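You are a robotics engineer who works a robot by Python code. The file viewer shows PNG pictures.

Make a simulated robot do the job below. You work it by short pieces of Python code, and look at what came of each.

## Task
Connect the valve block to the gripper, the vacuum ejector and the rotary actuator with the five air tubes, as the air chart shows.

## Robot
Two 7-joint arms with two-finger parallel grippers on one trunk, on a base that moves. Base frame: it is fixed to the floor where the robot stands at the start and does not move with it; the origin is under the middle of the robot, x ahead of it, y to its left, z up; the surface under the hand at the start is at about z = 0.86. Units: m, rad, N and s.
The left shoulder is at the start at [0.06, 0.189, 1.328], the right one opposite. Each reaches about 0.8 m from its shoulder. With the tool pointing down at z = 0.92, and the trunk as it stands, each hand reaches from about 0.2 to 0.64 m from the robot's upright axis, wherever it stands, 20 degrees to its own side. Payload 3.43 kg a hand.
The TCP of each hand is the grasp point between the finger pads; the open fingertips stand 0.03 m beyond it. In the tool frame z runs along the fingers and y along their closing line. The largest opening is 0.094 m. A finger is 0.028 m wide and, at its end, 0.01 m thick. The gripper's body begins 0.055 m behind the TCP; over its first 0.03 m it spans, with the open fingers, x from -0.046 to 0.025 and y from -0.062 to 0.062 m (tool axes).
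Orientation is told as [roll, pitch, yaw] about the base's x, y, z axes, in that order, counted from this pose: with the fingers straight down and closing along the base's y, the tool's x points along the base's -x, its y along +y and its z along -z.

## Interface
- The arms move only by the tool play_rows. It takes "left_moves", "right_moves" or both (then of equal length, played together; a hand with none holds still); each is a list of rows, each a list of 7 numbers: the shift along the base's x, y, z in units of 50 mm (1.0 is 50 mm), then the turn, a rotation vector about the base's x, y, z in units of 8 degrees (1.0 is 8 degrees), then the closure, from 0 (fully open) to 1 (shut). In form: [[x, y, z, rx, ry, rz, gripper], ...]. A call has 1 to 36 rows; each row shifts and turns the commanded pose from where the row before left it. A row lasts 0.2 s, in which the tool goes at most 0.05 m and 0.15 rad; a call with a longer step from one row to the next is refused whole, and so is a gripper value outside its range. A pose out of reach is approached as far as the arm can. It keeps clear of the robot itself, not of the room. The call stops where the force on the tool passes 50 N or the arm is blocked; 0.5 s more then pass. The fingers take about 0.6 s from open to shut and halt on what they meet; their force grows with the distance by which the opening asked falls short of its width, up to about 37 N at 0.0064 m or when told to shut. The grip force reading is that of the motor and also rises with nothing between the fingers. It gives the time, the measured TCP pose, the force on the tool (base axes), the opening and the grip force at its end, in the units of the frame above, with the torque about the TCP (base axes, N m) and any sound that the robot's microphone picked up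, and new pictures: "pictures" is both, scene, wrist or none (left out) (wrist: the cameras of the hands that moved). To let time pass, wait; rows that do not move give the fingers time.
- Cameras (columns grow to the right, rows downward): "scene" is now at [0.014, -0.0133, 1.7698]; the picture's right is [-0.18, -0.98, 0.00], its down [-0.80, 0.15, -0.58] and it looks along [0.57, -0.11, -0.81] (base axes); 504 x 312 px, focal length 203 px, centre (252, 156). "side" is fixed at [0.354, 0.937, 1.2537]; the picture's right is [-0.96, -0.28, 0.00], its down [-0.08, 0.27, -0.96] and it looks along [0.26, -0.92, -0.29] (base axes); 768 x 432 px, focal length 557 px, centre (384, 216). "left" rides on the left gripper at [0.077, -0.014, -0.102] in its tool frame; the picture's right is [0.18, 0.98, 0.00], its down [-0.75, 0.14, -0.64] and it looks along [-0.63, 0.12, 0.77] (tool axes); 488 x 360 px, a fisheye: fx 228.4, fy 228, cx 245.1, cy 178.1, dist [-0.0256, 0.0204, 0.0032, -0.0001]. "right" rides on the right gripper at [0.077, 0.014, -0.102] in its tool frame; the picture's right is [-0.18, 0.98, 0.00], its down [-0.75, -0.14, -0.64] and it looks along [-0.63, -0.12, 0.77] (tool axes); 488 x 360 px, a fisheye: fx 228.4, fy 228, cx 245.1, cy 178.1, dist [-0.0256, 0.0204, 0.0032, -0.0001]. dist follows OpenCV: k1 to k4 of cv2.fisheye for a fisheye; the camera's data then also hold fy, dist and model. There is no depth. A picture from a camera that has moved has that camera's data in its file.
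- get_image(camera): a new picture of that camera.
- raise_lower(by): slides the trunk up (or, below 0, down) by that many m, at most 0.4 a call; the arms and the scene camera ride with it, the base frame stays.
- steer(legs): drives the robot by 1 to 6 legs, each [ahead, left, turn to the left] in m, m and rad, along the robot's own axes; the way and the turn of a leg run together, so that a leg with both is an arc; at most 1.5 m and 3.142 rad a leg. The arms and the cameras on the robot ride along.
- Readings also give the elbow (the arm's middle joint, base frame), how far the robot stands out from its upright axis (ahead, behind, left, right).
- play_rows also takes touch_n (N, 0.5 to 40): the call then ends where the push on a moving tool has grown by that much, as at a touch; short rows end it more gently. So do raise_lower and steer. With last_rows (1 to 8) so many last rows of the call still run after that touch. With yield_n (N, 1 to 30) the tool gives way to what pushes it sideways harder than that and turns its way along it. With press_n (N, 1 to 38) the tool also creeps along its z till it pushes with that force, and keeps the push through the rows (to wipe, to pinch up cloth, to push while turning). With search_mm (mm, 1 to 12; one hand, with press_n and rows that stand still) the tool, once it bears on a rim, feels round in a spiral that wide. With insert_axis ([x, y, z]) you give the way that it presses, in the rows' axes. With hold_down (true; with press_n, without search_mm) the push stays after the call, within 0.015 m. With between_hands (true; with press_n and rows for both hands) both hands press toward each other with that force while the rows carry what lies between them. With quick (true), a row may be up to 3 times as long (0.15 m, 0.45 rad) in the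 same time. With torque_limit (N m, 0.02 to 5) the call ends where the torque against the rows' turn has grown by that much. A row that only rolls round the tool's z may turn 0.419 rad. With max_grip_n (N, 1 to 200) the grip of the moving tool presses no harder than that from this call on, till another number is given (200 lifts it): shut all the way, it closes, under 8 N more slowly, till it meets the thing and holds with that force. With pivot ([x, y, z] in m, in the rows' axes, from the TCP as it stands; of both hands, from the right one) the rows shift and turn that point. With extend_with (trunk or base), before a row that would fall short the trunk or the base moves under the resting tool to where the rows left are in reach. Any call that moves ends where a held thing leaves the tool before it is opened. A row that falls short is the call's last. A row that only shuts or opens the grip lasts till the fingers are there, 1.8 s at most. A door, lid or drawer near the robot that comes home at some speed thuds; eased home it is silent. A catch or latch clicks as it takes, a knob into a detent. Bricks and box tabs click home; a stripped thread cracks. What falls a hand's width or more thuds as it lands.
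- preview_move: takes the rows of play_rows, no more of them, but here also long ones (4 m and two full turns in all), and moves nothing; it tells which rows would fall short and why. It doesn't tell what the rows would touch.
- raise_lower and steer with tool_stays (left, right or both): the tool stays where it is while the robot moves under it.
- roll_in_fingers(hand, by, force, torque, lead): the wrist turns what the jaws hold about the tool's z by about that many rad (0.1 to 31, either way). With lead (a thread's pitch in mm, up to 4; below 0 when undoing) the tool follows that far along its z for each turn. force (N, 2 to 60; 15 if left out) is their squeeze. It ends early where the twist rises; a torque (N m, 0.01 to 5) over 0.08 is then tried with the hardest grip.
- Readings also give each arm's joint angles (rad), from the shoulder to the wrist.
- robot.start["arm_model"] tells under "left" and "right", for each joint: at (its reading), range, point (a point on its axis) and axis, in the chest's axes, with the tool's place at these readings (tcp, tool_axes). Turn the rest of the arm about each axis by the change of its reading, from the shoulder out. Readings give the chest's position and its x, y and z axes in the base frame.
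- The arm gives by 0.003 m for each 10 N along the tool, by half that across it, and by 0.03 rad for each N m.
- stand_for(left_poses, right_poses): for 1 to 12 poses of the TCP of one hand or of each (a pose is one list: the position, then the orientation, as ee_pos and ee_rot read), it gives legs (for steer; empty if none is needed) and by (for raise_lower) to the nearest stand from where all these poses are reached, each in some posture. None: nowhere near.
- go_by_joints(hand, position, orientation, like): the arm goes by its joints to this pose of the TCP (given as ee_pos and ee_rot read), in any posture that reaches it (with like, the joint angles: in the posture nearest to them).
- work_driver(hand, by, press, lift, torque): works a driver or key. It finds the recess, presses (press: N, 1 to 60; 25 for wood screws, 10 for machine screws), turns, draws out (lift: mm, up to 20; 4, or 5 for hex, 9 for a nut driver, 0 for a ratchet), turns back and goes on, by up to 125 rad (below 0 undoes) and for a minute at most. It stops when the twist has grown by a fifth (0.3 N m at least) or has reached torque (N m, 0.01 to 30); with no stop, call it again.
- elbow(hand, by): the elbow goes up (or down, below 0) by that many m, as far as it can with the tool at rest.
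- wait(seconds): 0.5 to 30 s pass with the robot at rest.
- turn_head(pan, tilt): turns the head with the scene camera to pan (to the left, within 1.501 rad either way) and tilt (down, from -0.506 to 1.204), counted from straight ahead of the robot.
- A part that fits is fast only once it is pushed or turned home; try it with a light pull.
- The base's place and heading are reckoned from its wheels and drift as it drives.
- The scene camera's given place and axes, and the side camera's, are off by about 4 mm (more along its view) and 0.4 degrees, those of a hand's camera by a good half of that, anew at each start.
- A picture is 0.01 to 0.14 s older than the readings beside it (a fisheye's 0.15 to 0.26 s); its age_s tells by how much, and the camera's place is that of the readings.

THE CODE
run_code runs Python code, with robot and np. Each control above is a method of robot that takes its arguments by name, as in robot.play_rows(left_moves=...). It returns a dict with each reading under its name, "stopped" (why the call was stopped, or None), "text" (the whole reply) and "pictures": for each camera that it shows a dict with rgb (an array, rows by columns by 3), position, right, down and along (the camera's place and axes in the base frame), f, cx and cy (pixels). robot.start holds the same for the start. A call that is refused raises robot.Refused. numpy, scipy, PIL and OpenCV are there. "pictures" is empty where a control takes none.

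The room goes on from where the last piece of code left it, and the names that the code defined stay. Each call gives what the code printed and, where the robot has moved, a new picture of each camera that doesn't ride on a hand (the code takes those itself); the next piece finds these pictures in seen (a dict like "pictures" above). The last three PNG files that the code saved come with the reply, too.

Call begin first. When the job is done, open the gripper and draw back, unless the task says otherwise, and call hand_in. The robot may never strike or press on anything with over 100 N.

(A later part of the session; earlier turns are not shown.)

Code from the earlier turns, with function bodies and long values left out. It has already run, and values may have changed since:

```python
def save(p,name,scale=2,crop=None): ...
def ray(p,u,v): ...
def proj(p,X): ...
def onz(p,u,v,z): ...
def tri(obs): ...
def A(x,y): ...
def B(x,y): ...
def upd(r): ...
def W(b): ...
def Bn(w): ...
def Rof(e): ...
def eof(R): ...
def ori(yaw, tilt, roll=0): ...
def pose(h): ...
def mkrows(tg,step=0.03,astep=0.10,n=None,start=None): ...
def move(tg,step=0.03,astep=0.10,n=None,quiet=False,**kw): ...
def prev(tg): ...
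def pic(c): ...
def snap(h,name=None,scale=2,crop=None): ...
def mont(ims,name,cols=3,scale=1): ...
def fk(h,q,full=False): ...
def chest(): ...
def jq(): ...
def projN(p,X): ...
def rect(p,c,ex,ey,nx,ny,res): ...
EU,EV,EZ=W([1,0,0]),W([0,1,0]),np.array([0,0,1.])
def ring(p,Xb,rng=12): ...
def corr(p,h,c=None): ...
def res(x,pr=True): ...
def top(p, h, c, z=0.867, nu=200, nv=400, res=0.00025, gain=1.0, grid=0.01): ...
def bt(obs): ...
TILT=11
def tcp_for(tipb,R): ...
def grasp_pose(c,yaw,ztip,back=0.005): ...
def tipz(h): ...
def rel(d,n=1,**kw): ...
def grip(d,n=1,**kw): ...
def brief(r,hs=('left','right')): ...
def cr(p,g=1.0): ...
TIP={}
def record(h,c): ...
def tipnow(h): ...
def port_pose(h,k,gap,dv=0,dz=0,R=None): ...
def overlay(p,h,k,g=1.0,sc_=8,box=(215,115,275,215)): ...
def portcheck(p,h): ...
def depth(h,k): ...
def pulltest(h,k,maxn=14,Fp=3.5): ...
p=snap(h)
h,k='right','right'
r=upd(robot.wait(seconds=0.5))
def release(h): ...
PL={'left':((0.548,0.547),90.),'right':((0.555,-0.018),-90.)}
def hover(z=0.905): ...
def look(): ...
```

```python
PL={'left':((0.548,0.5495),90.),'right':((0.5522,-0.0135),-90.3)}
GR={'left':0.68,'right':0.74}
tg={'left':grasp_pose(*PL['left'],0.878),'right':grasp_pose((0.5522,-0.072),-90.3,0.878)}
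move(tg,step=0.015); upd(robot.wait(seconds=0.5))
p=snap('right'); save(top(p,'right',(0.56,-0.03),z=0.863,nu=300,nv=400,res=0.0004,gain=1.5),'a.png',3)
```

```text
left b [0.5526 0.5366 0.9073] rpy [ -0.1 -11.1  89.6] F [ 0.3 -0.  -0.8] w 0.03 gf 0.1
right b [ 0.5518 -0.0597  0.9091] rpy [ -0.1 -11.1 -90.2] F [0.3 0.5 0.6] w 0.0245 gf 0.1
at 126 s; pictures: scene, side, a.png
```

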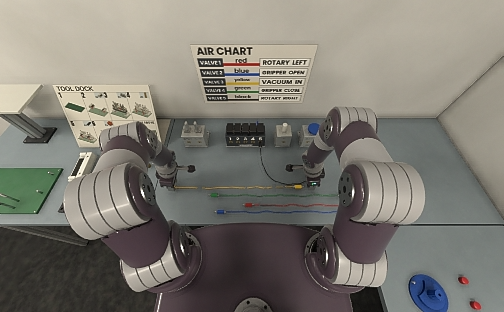

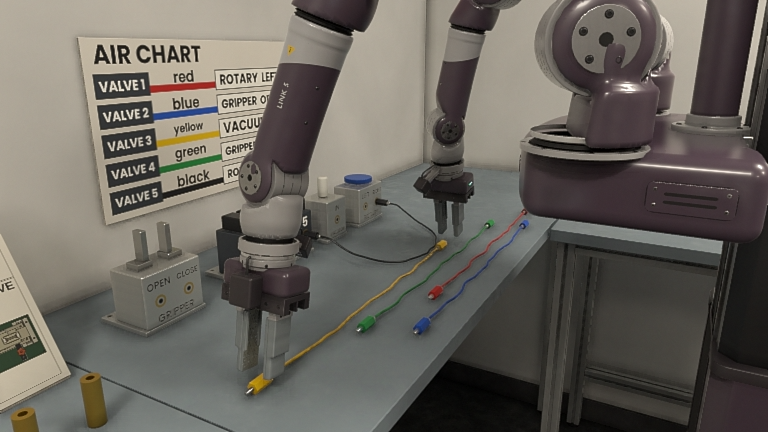

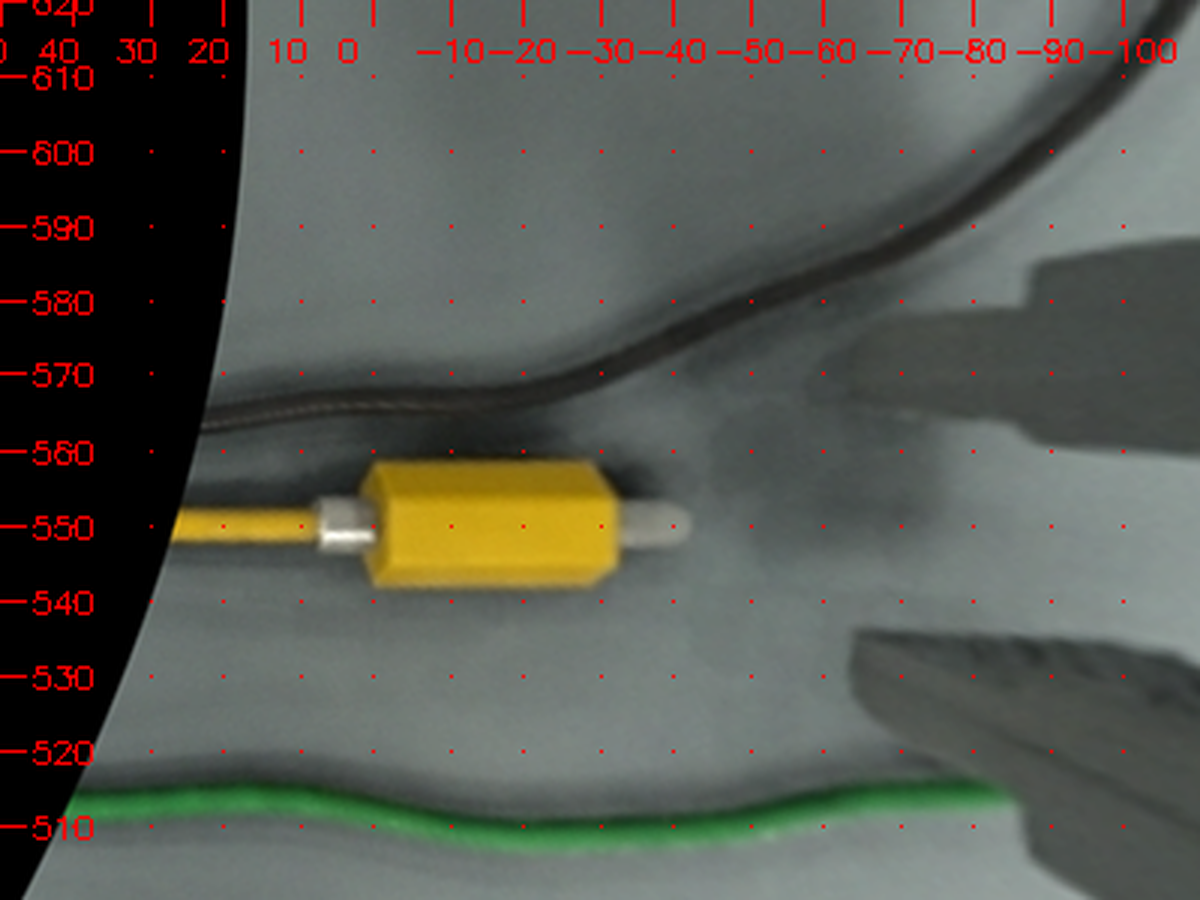

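```python
EST={h:[pose(h)[0].copy(),1.0] for h in('left','right')}
def resetest():
    for h in EST: EST[h]=[pose(h)[0].copy(),1.0]
def play(rows,**kw):
    r=upd(robot.play_rows(**rows,**kw))
    bad=r['stopped'] or 'press_n' in kw or 'yield_n' in kw or 'out of reach' in r['text']
    for key,rw in rows.items():
        h=key[:-6]; m=pose(h)[0]; d=np.array(rw)[:,:3].sum(0)*0.05
        e,v=EST[h]; e=e+d; v=v+0.05+(np.linalg.norm(d)/0.2)**2
        if bad or np.linalg.norm(e-m)>0.006: EST[h]=[m.copy(),1.0]
        else:
            g=v/(v+1); EST[h]=[e+g*(m-e),v*(1-g)]
    return r
def epose(h): return EST[h][0].copy(),pose(h)[1]
def move(tg,step=0.03,astep=0.10,n=None,quiet=False,**kw):
    r=play(mkrows(tg,step,astep,n,start={h:epose(h) for h in tg}),**kw)
    if not quiet or r['stopped']: brief(r,tg.keys())
    return r
def rel(d,n=1,quiet=False,**kw):
    r=play({h+'_moves':[[*map(float,W(v)/n/0.05),0,0,0,GR[h]]]*n for h,v in d.items()},**kw)
    if not quiet: brief(r,d.keys())
    return r
EST['left'][0]=W([0.5505,0.5375,0.9075])
PL['right']=((0.5515,-0.0135),-90.3)
tg={'left':grasp_pose(*PL['left'],0.870),'right':grasp_pose((0.5515,-0.073),-90.3,0.870)}
move(tg,step=0.005)
for h in PL:
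    e=EST[h][0].copy()
    r=rel({h:[0,0,-0.012]},8,touch_n=3); print(tipz(h))
    EST[h][0][:2]=(2*e[:2]+EST[h][0][:2])/3
    rel({h:[0,0,0.0008]})
r=rel({'right':[0,0.03,0]},10,touch_n=5)
upd(robot.wait(seconds=0.5)); pp=look()
```

```text
left b [0.549  0.5384 0.8998] rpy [  0.2 -11.1  90.1] F [0.5 0.  0.6] w 0.03 gf 0.0
right b [ 0.5515 -0.0635  0.8988] rpy [ -0.2 -11.1 -90.2] F [ 0.2 -1.1 -0.1] w 0.0245 gf 0.0
left b [0.5494 0.5382 0.8928] rpy [  0.1 -11.1  90.1] F [ 0.1  1.2 -1.3] w 0.03 gf 0.1
   | ["stopped in row 8 (left hand): the force on the tool changed by as much as was asked; the commanded pose now lies on the row's line, as far along as the tool got"]
0.8633627863527594
left b [0.5489 0.5379 0.8927] rpy [  0.1 -11.1  90.1] F [0.7 0.2 0. ] w 0.03 gf 0.1
right b [ 0.5516 -0.0633  0.8938] rpy [ -0.1 -11.1 -90.2] F [-0.4  0.4  0.9] w 0.0245 gf 0.0
   | ["stopped in row 6 (right hand): the force on the tool changed by as much as was asked; the commanded pose now lies on the row's line, as far along as the tool got"]
0.864357061677981
right b [ 0.5515 -0.0631  0.894 ] rpy [ -0.1 -11.1 -90.2] F [ 0.2 -0.1 -0.3] w 0.0245 gf 0.1
right b [ 0.552  -0.0326  0.8926] rpy [ -0.1 -11.1 -90.3] F [ 0.1 -0.5  0. ] w 0.0245 gf 0.1
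at 135 s; pictures: scene, side, a.png, b.png
```

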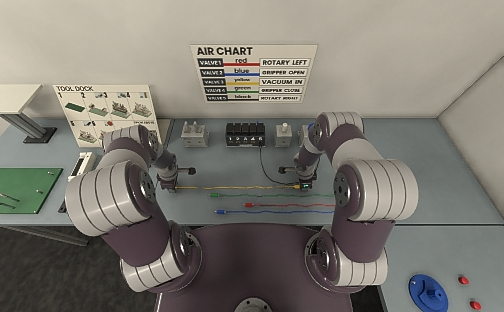

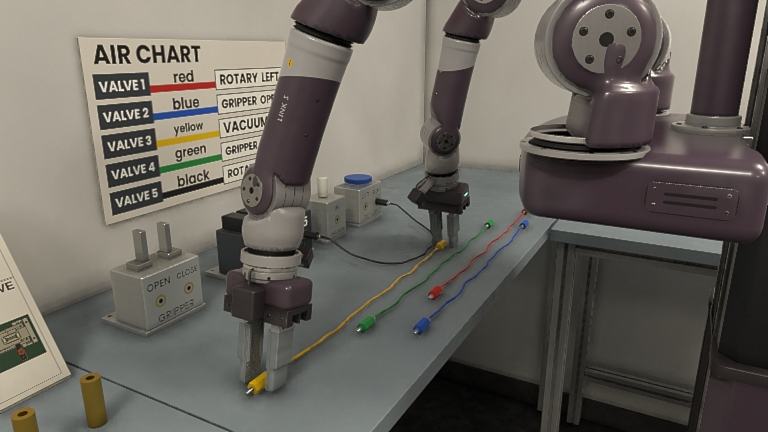

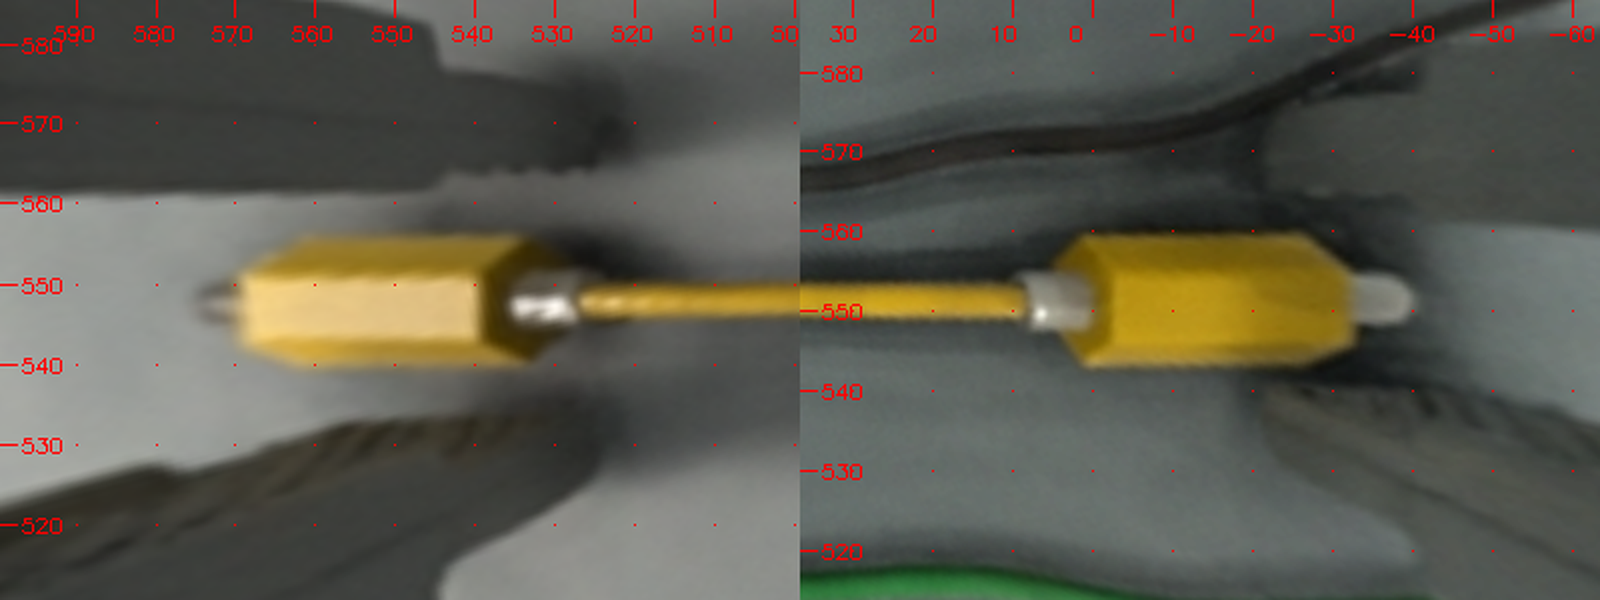

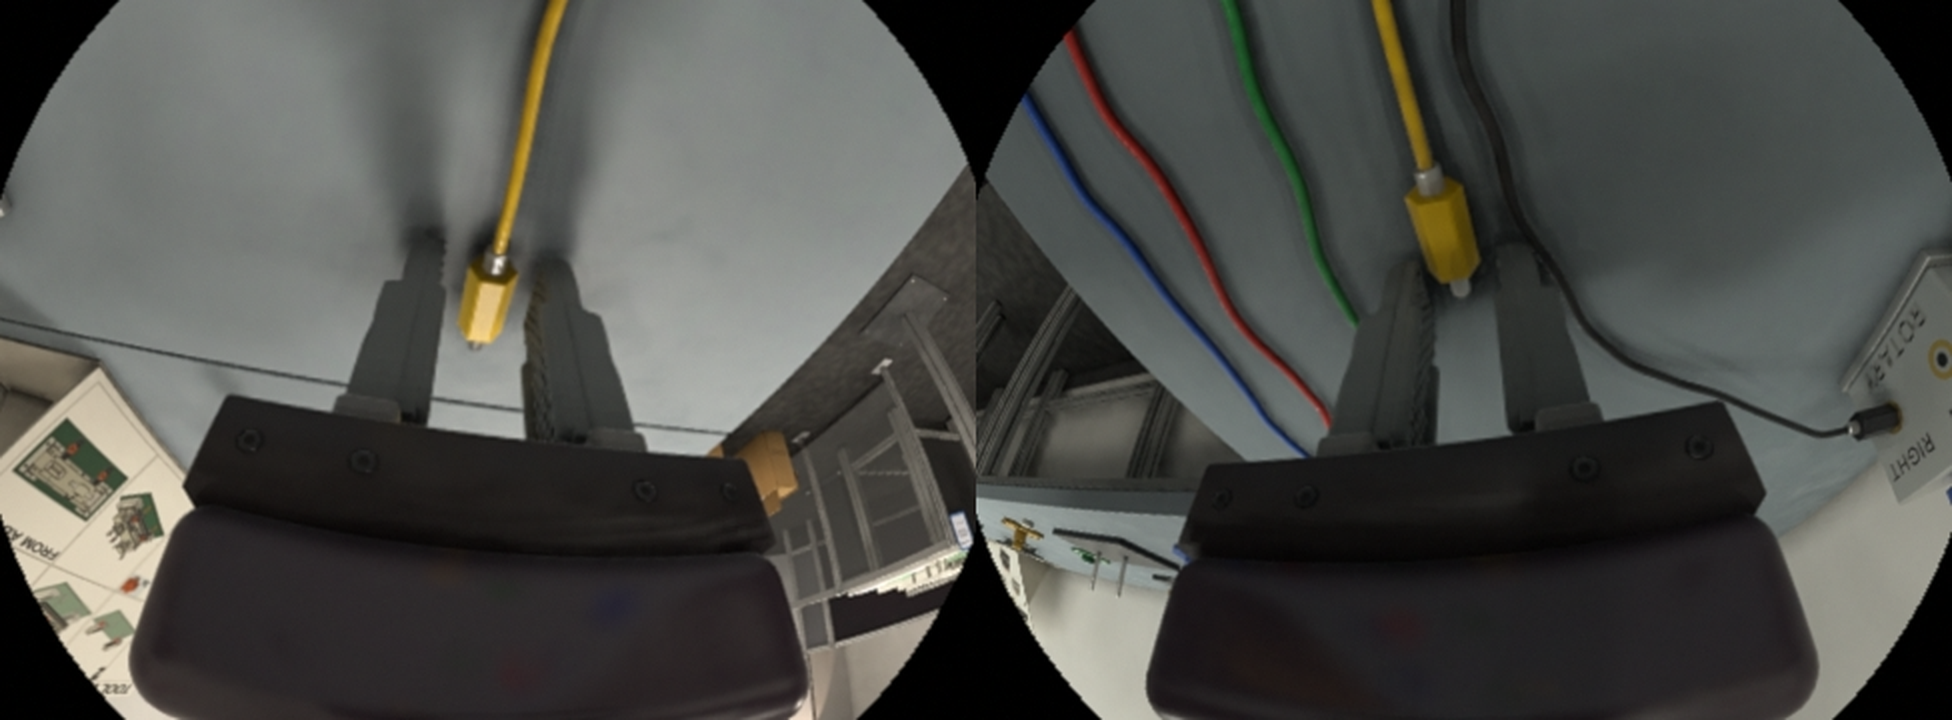

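```python
def record(h,c):
    p,R=epose(h); f=np.cross(R[:,1],[0,0,1.]); f/=np.linalg.norm(f)
    a=(W([c[0],c[1],0.867])-p)@f+0.026
    tip=p+a*f; tip[2]=p[2]-0.0258
    TIP[h]=(R.T@(tip-p),R.T@f); print(h,'tip ahead',round(a,4),'below',round(p[2]-0.867,4))
def close():
    upd(robot.wait(seconds=0.5)); p0={h:snap(h) for h in PL}
    grip({h:0.78 for h in PL},quiet=True)
    grip({h:1.0 for h in PL},quiet=True); r=upd(robot.wait(seconds=0.5)); brief(r)
    for h in PL: record(h,PL[h][0])
    rel({'left':[0,-0.012,0.025],'right':[0,0.008,0.025]},3); upd(robot.wait(seconds=0.5))
    p1={h:snap(h) for h in PL}
    mont([cr(p0['left']),cr(p1['left']),cr(p0['right'],1.5),cr(p1['right'],1.5)],'a.png',4,4)
PL={'left':((0.548,0.5485),90.),'right':((0.5515,-0.013),-90.3)}
r=rel({'right':[-0.0005,0.030,0],'left':[-0.0005,0,0]},10,touch_n=5)
close()
```

```text
right b [ 0.5523 -0.0032  0.8923] rpy [ -0.1 -11.1 -90.2] F [-0.2  0.2  0.5] w 0.0245 gf 0.0
left b [0.5489 0.5382 0.8925] rpy [  0.1 -11.1  90.1] F [ 0.  -0.6 -0.1] w 0.03 gf 0.1
left b [0.5486 0.5385 0.8927] rpy [  0.2 -11.1  90.1] F [ 0.  -0.   0.3] w 0.0146 gf 37.0
right b [ 0.5521 -0.0033  0.8922] rpy [ -0.3 -11.2 -90.3] F [-0.   0.2  0.8] w 0.0148 gf 37.5
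left tip ahead 0.0363 below 0.0257
right tip ahead 0.036 below 0.0259
left b [0.5484 0.5251 0.9177] rpy [  0.1 -10.9  90. ] F [-0.5  0.7  0.1] w 0.0146 gf 37.0
right b [0.5517 0.004  0.9178] rpy [ -0.2 -11.2 -90.3] F [-0.6 -0.1 -0.5] w 0.0148 gf 36.9
at 141 s; pictures: scene, side, a.png
```

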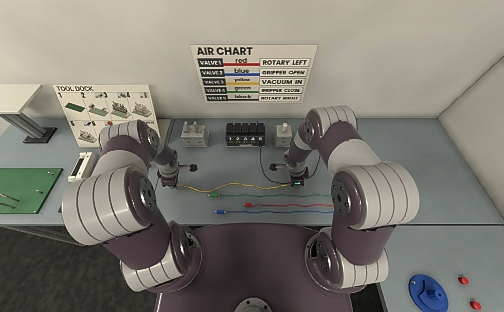

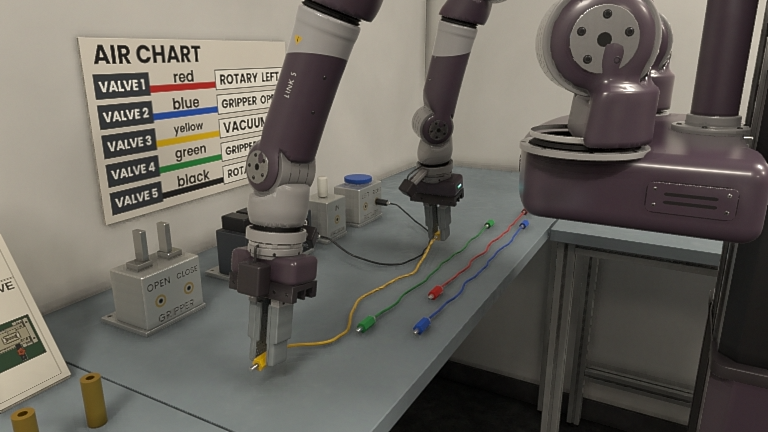

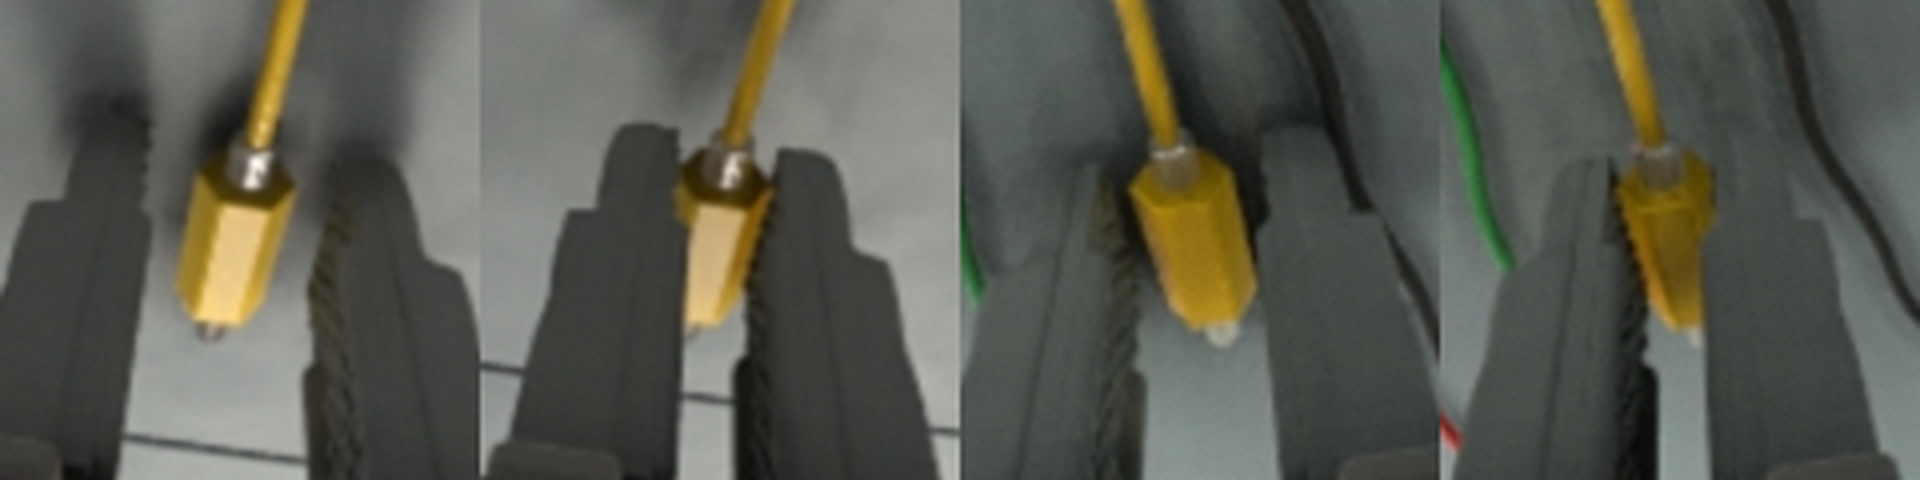

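```python
def go(tg,**kw):
    t=prev(tg)
    if 'every row' not in t: print(t); raise RuntimeError('short')
    r=move(tg,**kw); jq(); return r
AS={'left':'v3','right':'vac'}
go({'left':(W([0.57,0.47,1.03]),ori(75,TILT)),'right':(W([0.57,0.02,1.03]),ori(-75,TILT))},step=0.015,astep=0.07)
go({'left':(W([0.63,0.33,1.10]),ori(30,TILT)),'right':(W([0.63,0.03,1.10]),ori(-30,TILT))},step=0.015,astep=0.07)
go({h:port_pose(h,AS[h],0.02,0,0.18) for h in AS},step=0.015,astep=0.07); upd(robot.wait(seconds=1))
s1=pic('side')
go({h:port_pose(h,AS[h],0.012) for h in AS},step=0.012)
def check():
    upd(robot.wait(seconds=0.5))
    pp={h:snap(h) for h in AS}
    for h in AS: depth(h,AS[h]); portcheck(pp[h],h)
    mont([overlay(pp[h],h,AS[h],1.2 if h=='left' else 1.7) for h in AS],'a.png',2)
    mont([pp[h] for h in AS],'b.png',2,2); return pp
pp=check(); save(s1,'c.png',1)
```

```text
left b [0.5696 0.4688 1.0303] rpy [ -0.1 -11.3  75. ] F [-0.2  0.1 -0.1] w 0.0146 gf 36.7
right b [0.5684 0.0206 1.0304] rpy [  0.3 -10.9 -75.1] F [0.6 0.4 1.1] w 0.0148 gf 36.5
  q [0.159, 0.003, 1.194, 1.396, -0.382, 0.496, 1.482] [-0.171, 0.183, 0.887, 1.632, -0.442, 0.454, 1.881] chest z 1.2602
left b [0.6301 0.33   1.0999] rpy [  0.3 -10.7  30. ] F [ 0.2 -0.9 -0.3] w 0.0146 gf 37.3
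right b [0.6303 0.0293 1.0985] rpy [ -0.1 -10.8 -30.4] F [ 0.  -0.9  0. ] w 0.0148 gf 36.5
  q [-0.183, 0.044, 0.965, 1.37, -0.211, 0.632, 0.873] [-0.134, 0.213, 0.635, 1.637, -0.239, 0.518, 0.862] chest z 1.2595
left b [0.7131 0.2241 1.1121] rpy [ -0.5 -11.    0.1] F [ 0.8  0.1 -0.3] w 0.0146 gf 36.4
right b [0.7138 0.0407 1.109 ] rpy [ -0.1 -11.3   0.4] F [-0.5  0.1 -1. ] w 0.0148 gf 37.1
  q [-0.33, 0.417, 0.731, 1.025, -0.08, 0.782, 0.384] [-0.094, 0.457, 0.482, 1.37, -0.035, 0.632, 0.112] chest z 1.2607
left b [0.7216 0.2254 0.9293] rpy [  0.2 -10.9   0.1] F [ 0.4  0.4 -0.5] w 0.0146 gf 36.4
right b [0.722  0.0408 0.9292] rpy [ -0.1 -11.1   0.2] F [ 0.4 -0.6 -0.6] w 0.0148 gf 36.9
  q [-0.326, 0.862, 0.766, 0.829, -0.133, 0.506, 0.438] [-0.093, 0.874, 0.571, 1.159, -0.058, 0.342, 0.138] chest z 1.2608
   tip-port mm [-12.4   0.1  -1. ]
left [('v1', [-0.5, 0.2]), ('v4', [-1.3, 0.2]), ('vac', [-1.0, 0.0])]
   tip-port mm [-12.2   0.9  -1. ]
right [('v3', [-0.3, 0.5]), ('v4', [-0.3, 0.5]), ('left', [-1.0, 0.8])]
at 154 s; pictures: scene, side, a.png, b.png, c.png
```

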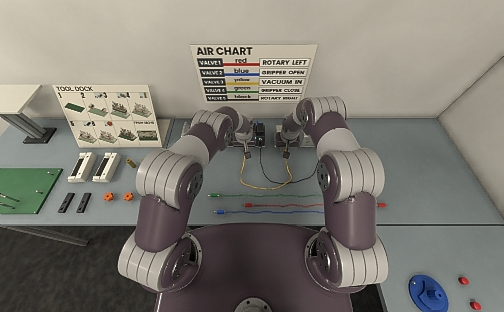

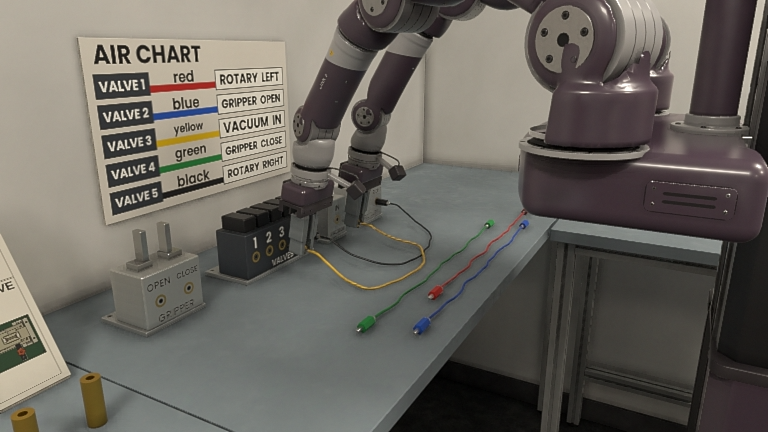

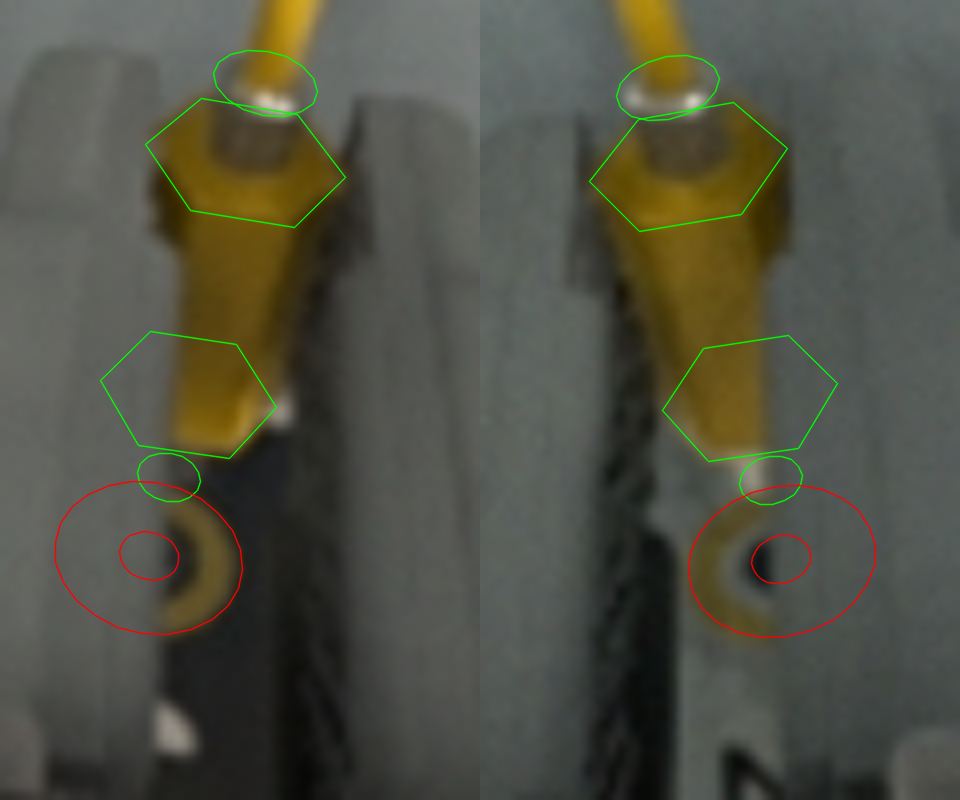

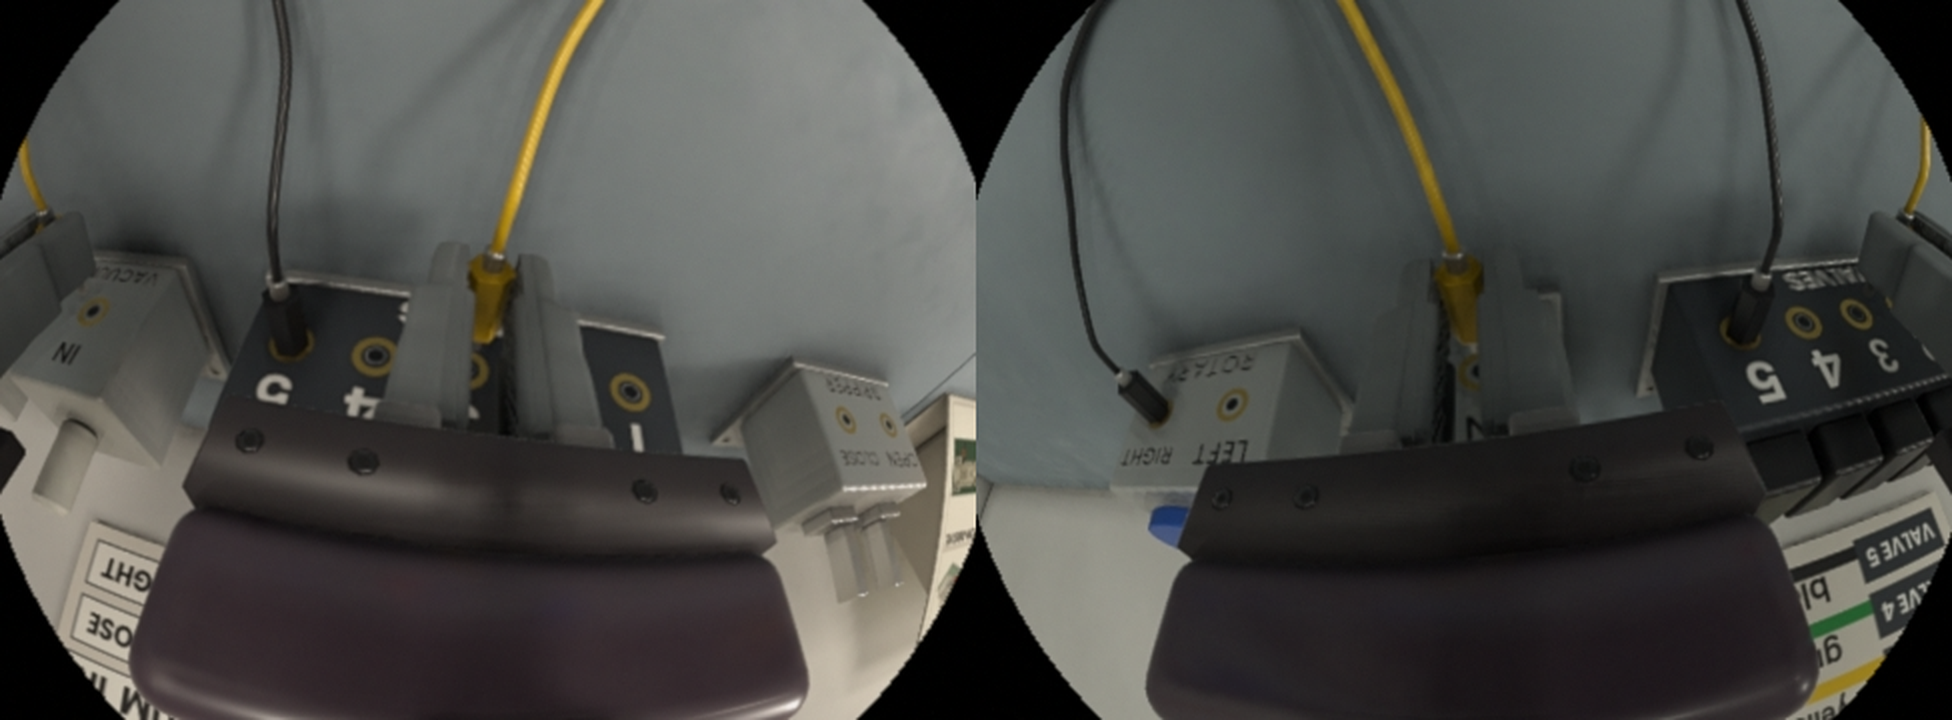

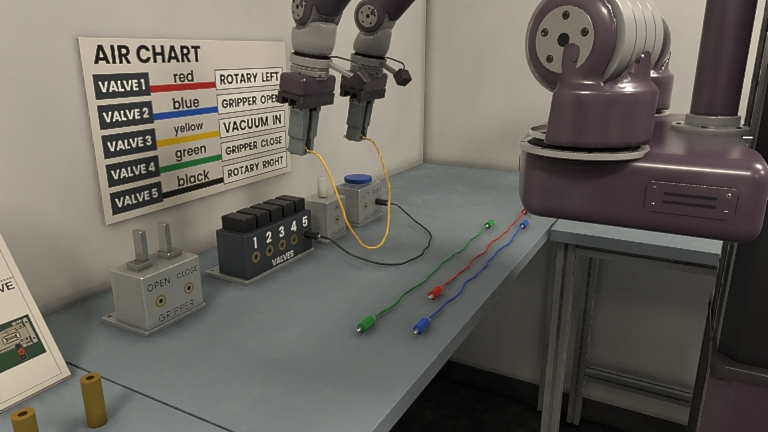

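```python
DV={'left':-0.0010,'right':-0.0012}
AX=list(map(float,EU))
def insert(h,k,dv=None,dz=0):
    dv=DV[h] if dv is None else dv
    move({h:port_pose(h,k,0.005,dv=dv,dz=dz)},step=0.006); depth(h,k)
    rel({h:[0.010,0,0]},7,touch_n=6); r=upd(robot.wait(seconds=0.5)); brief(r,[h]); d=depth(h,k)
    F=Bn(r[h+'_mean force'])
    if d[0]<1.5 or F[0]<-4: print('not entered'); return False
    rel({h:[0,np.clip(F[1]*0.0004,-.002,.002),np.clip(F[2]*0.0004,-.002,.002)]},quiet=True)
    r=rel({h:[0,0,0]},11,press_n=15,insert_axis=AX); snapd='snap' in r['text']
    r=upd(robot.wait(seconds=0.5)); brief(r,[h]); d=depth(h,k)
    if not snapd: print('no snap'); return False
    return pulltest(h,k)
for h in AS:
    ok=insert(h,AS[h]); print(h,AS[h],ok)
    if not ok: break
    release(h)
save(pic('side'),'b.png',5,(200,170,440,300))
```

```text
left b [0.7294 0.2252 0.93  ] rpy [  0.2 -10.9   0.1] F [ 0.  -0.1 -1.2] w 0.0146 gf 37.8
   tip-port mm [-4.4 -0.3 -0.4]
left b [0.7392 0.225  0.9305] rpy [  0.1 -10.8  -0. ] F [-1.6 -1.6 -1. ] w 0.0146 gf 37.0
   | ["stopped in row 7 (left hand): the force on the tool changed by as much as was asked; the commanded pose now lies on the row's line, as far along as the tool got"]
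left b [0.7391 0.2251 0.9305] rpy [  0.1 -10.9  -0. ] F [-1.5 -1.3 -0.7] w 0.0146 gf 37.1
   tip-port mm [ 5.3 -0.5  0.1]
left b [0.7463 0.2239 0.93  ] rpy [  0.1 -10.5  -0.1] F [-9.9 -2.4  5.1] w 0.0146 gf 36.9
   | ['heard: snap']
left b [0.7463 0.2239 0.9301] rpy [  0.1 -10.5  -0.1] F [-12.8  -2.7   5. ] w 0.0146 gf 37.0
   tip-port mm [12.3 -1.7 -0.6]
  pull F [-11.4  -2.7   6.9] depth 12.2 []
  pull F [-6.7 -1.9  6.2] depth 12.2 []
  pull F [-1.   0.1  2.4] depth 12.3 []
  pull F [1.3 1.3 2.1] depth 12.2 []
  pull F [ 3.9 -0.7  2.1] depth 12.2 []
left v3 True
left b [0.7459 0.2239 0.9297] rpy [  0.1 -11.1  -0.1] F [-2.1 -2.   2.9] w 0.0146 gf 36.7
left b [0.7462 0.224  0.9295] rpy [  0.2 -11.   -0. ] F [0.  0.4 0.2] w 0.0217 gf 0.1
left b [0.7391 0.2252 0.9612] rpy [  0.2 -11.1  -0.2] F [0.2 0.6 0.7] w 0.0217 gf 0.1
left b [0.7097 0.2266 0.9997] rpy [  0.2 -11.1  -0. ] F [-0.5 -0.3  0.2] w 0.0217 gf 0.1
right b [0.7298 0.039  0.9314] rpy [ -0.1 -11.    0.2] F [ 0.  -0.9 -0.6] w 0.0148 gf 36.5
   tip-port mm [-4.4 -1.   1. ]
right b [0.7385 0.0389 0.9301] rpy [ -0.1 -10.9   0.4] F [-2.3  1.3  0.8] w 0.0148 gf 36.7
right b [0.7386 0.0389 0.9301] rpy [ -0.1 -10.9   0.4] F [-2.3  0.9  0.2] w 0.0148 gf 36.7
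   tip-port mm [ 4.4 -1.  -0.4]
right b [0.7475 0.04   0.9292] rpy [ -0.2 -10.4   0.2] F [-9.4 -0.6  2. ] w 0.0148 gf 37.4
   | ['heard: snap']
right b [0.7475 0.0401 0.9292] rpy [ -0.2 -10.4   0.2] F [-12.5  -1.    2.3] w 0.0148 gf 37.7
   tip-port mm [13.   0.  -1.6]
  pull F [-8.7  0.7  1.7] depth 13.0 []
  pull F [-5.4  0.8  0.9] depth 12.9 []
  pull F [-2.7 -0.9 -2. ] depth 13.0 []
  pull F [-0.7 -2.  -0. ] depth 13.0 []
  pull F [ 2.4 -2.3 -3.2] depth 13.0 []
  pull F [ 3.7 -0.  -4. ] depth 13.0 []
right vac True
right b [0.7469 0.04   0.9288] rpy [ -0.2 -11.2   0.1] F [ 0.1 -2.4 -2.5] w 0.0148 gf 36.6
right b [0.7484 0.0401 0.9298] rpy [ -0.2 -11.2   0.1] F [ 0.1 -0.2 -0.6] w 0.0216 gf 0.1
right b [0.739  0.0414 0.9611] rpy [ -0.2 -11.2   0.1] F [-0.6  0.2  0.4] w 0.0216 gf 0.1
right b [0.7083 0.04   0.9997] rpy [ -0.2 -11.2   0.1] F [ 0.1  0.  -0.2] w 0.0216 gf 0.2
at 184 s; pictures: scene, side, b.png
```

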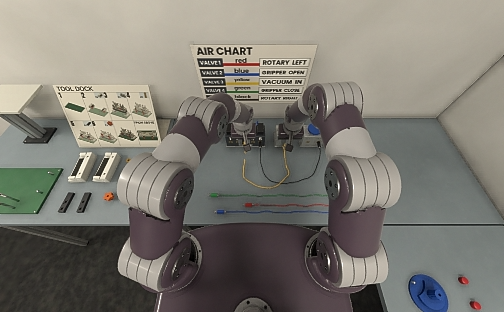

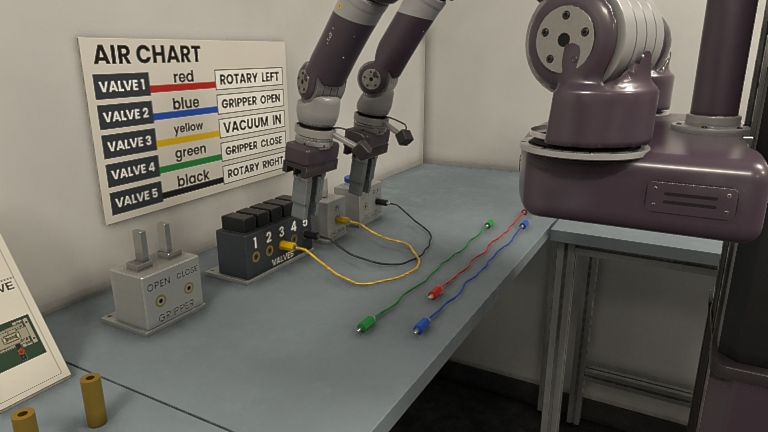

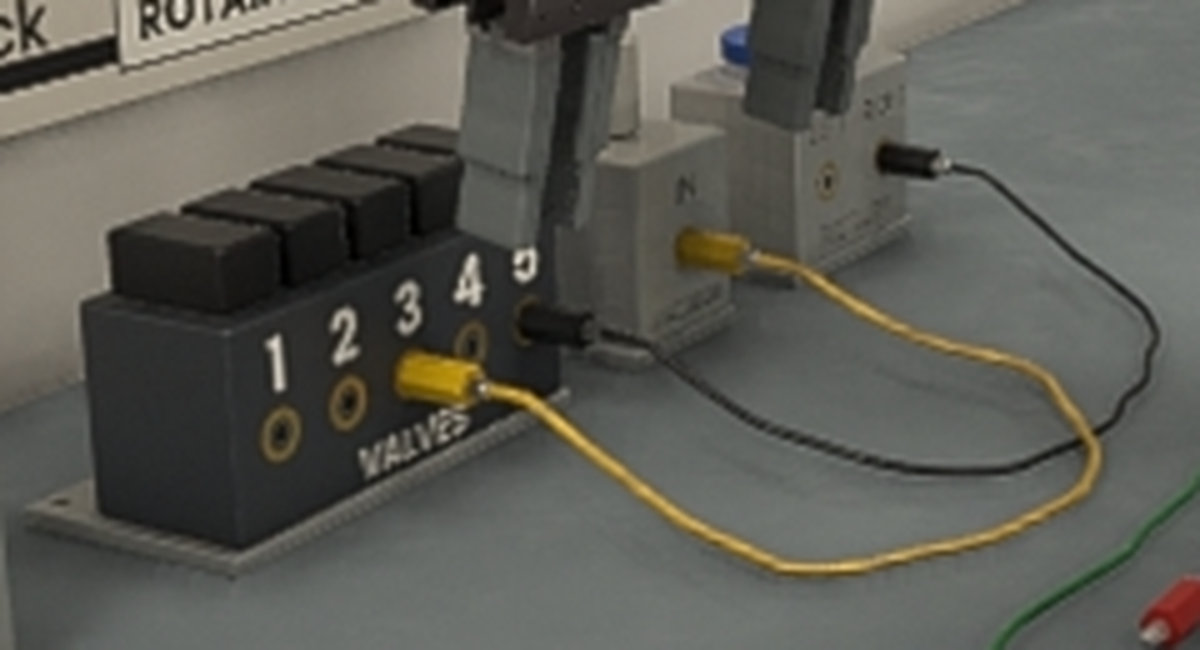

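```python
GR={'left':0.68,'right':0.68}
go({'left':(W([0.63,0.34,1.01]),ori(60,TILT)),'right':(W([0.62,-0.10,1.01]),ori(-60,TILT))})
PL={'left':((0.513,0.354),90.),'right':((0.515,-0.205),-90.)}
go({h:grasp_pose(*PL[h],0.96) for h in PL},step=0.02)
pp=hover()
```

```text
left b [0.6287 0.3406 1.009 ] rpy [  0.  -11.4  59.7] F [-0.6 -0.1  0.5] w 0.0295 gf 0.2
right b [ 0.6209 -0.102   1.0119] rpy [  0.1 -10.6 -60.3] F [0.7 0.4 0.9] w 0.0297 gf 0.1
  q [-0.187, 0.272, 1.056, 1.229, -0.367, 0.545, 1.539] [0.183, 0.382, 0.798, 1.475, -0.377, 0.389, 1.211] chest z 1.2603
left b [0.514 0.343 0.989] rpy [ -0.1 -10.8  90.1] F [ 0.3  0.2 -0.7] w 0.0295 gf 0.0
right b [ 0.5143 -0.1946  0.9875] rpy [  0.2 -11.2 -90.1] F [ 0.8 -0.3 -0.2] w 0.0297 gf 0.0
  q [-0.255, -0.026, 1.321, 1.464, -0.419, 0.461, 2.211] [0.499, 0.213, 1.044, 1.529, -0.585, 0.307, 1.625] chest z 1.2607
left b [0.5145 0.3438 0.9352] rpy [  0.1 -10.8  89.9] F [-0.4  0.6  0.2] w 0.0295 gf 0.1
right b [ 0.516  -0.1921  0.9353] rpy [  0.  -10.9 -89.5] F [0.6 0.6 0.6] w 0.0297 gf 0.1
  q [-0.25, 0.14, 1.412, 1.3, -0.51, 0.382, 2.304] [0.492, 0.328, 1.185, 1.337, -0.709, 0.26, 1.752] chest z 1.2607
at 191 s; pictures: scene, side, a.png, b.png
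```

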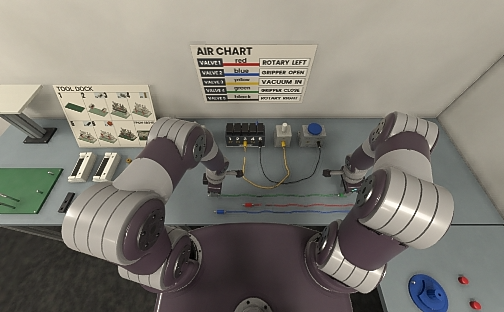

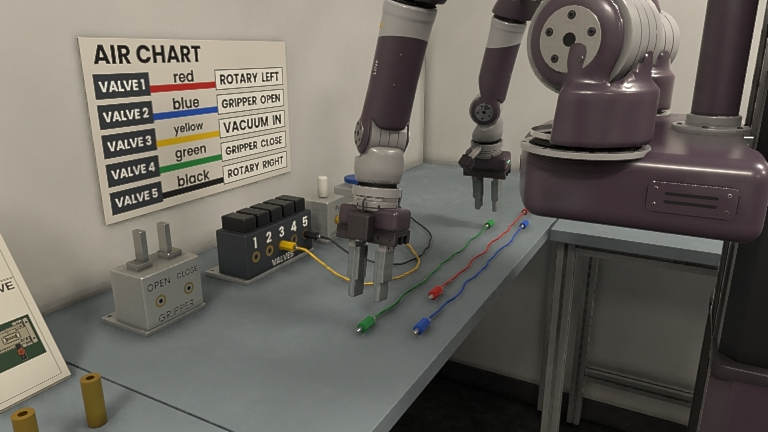

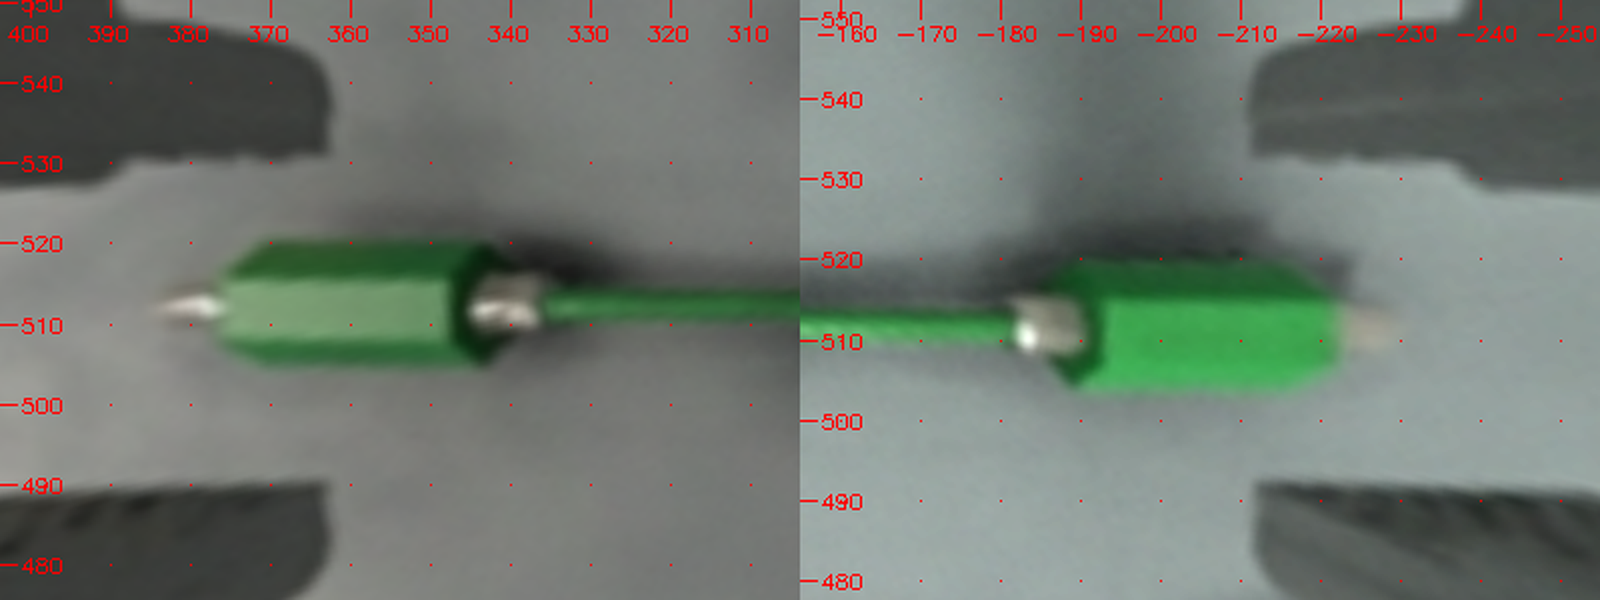

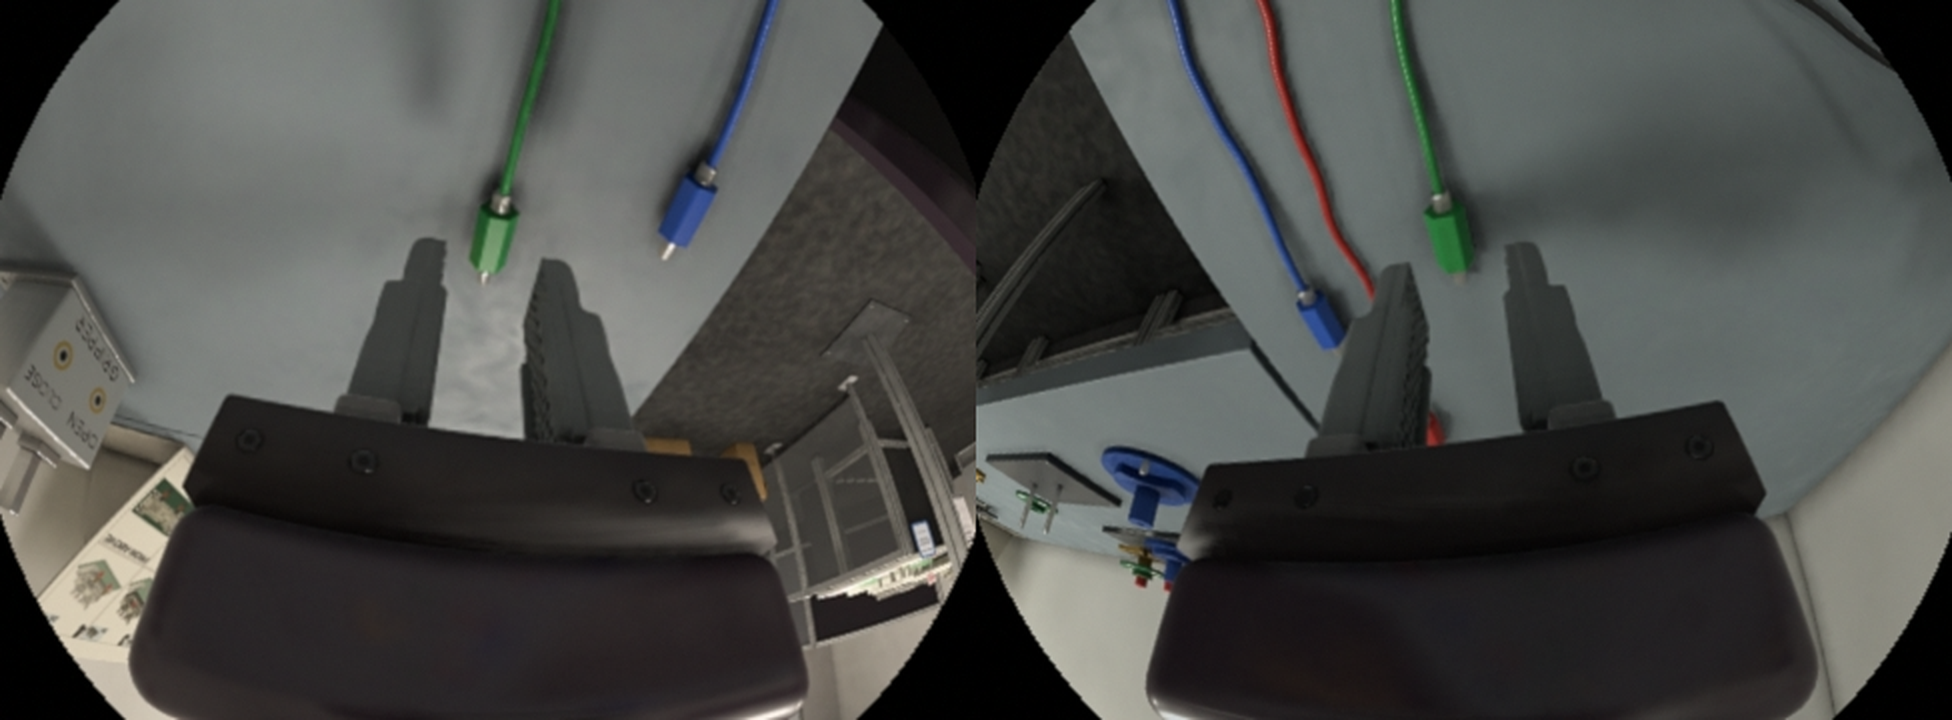

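```python
def descend():
    go({h:grasp_pose(*PL[h],0.872) for h in PL},step=0.008)
    for h in PL:
        e=EST[h][0].copy()
        r=rel({h:[0,0,-0.014]},9,touch_n=3); print(tipz(h))
        EST[h][0][:2]=(2*e[:2]+EST[h][0][:2])/3
        rel({h:[0,0,0.0008]},quiet=True)
PL={'left':((0.5127,0.3565),90.),'right':((0.5120,-0.2033),-90.)}
descend(); close()
```

```text
left b [0.512 0.345 0.902] rpy [  0.  -11.1  90.1] F [ 0.5  0.  -1. ] w 0.0295 gf 0.0
right b [ 0.5133 -0.1932  0.9008] rpy [ -0.1 -11.  -89.9] F [-0.2 -0.1  0.3] w 0.0297 gf 0.1
  q [-0.248, 0.234, 1.484, 1.18, -0.585, 0.342, 2.382] [0.497, 0.398, 1.276, 1.201, -0.775, 0.243, 1.826] chest z 1.2607
left b [0.5122 0.345  0.8929] rpy [  0.  -11.1  90.1] F [1.  0.  0.6] w 0.0295 gf 0.0
   | ["stopped in row 8 (left hand): the force on the tool changed by as much as was asked; the commanded pose now lies on the row's line, as far along as the tool got"]
0.8634570027920062
right b [ 0.5131 -0.1918  0.8917] rpy [ -0.1 -11.  -89.9] F [ 0.7 -1.8  0.2] w 0.0297 gf 0.1
   | ["stopped in row 9 (right hand): the force on the tool changed by as much as was asked; the commanded pose now lies on the row's line, as far along as the tool got"]
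0.8622512781172277
left b [0.5121 0.3464 0.8921] rpy [  0.1 -11.1  90.1] F [-0.5  0.1  0.2] w 0.0145 gf 37.3
right b [ 0.5116 -0.1927  0.8921] rpy [ -0.2 -10.9 -89.9] F [-0.2 -0.2  0.4] w 0.0143 gf 36.6
left tip ahead 0.0368 below 0.026
right tip ahead 0.0366 below 0.0253
left b [0.5107 0.3339 0.9182] rpy [  0.1 -11.1  90.1] F [ 0.1 -0.3 -0.9] w 0.0145 gf 36.9
right b [ 0.5139 -0.1841  0.9172] rpy [ -0.2 -10.9 -89.9] F [ 0.6 -0.2  0.2] w 0.0143 gf 37.1
at 202 s; pictures: scene, side, a.png
```

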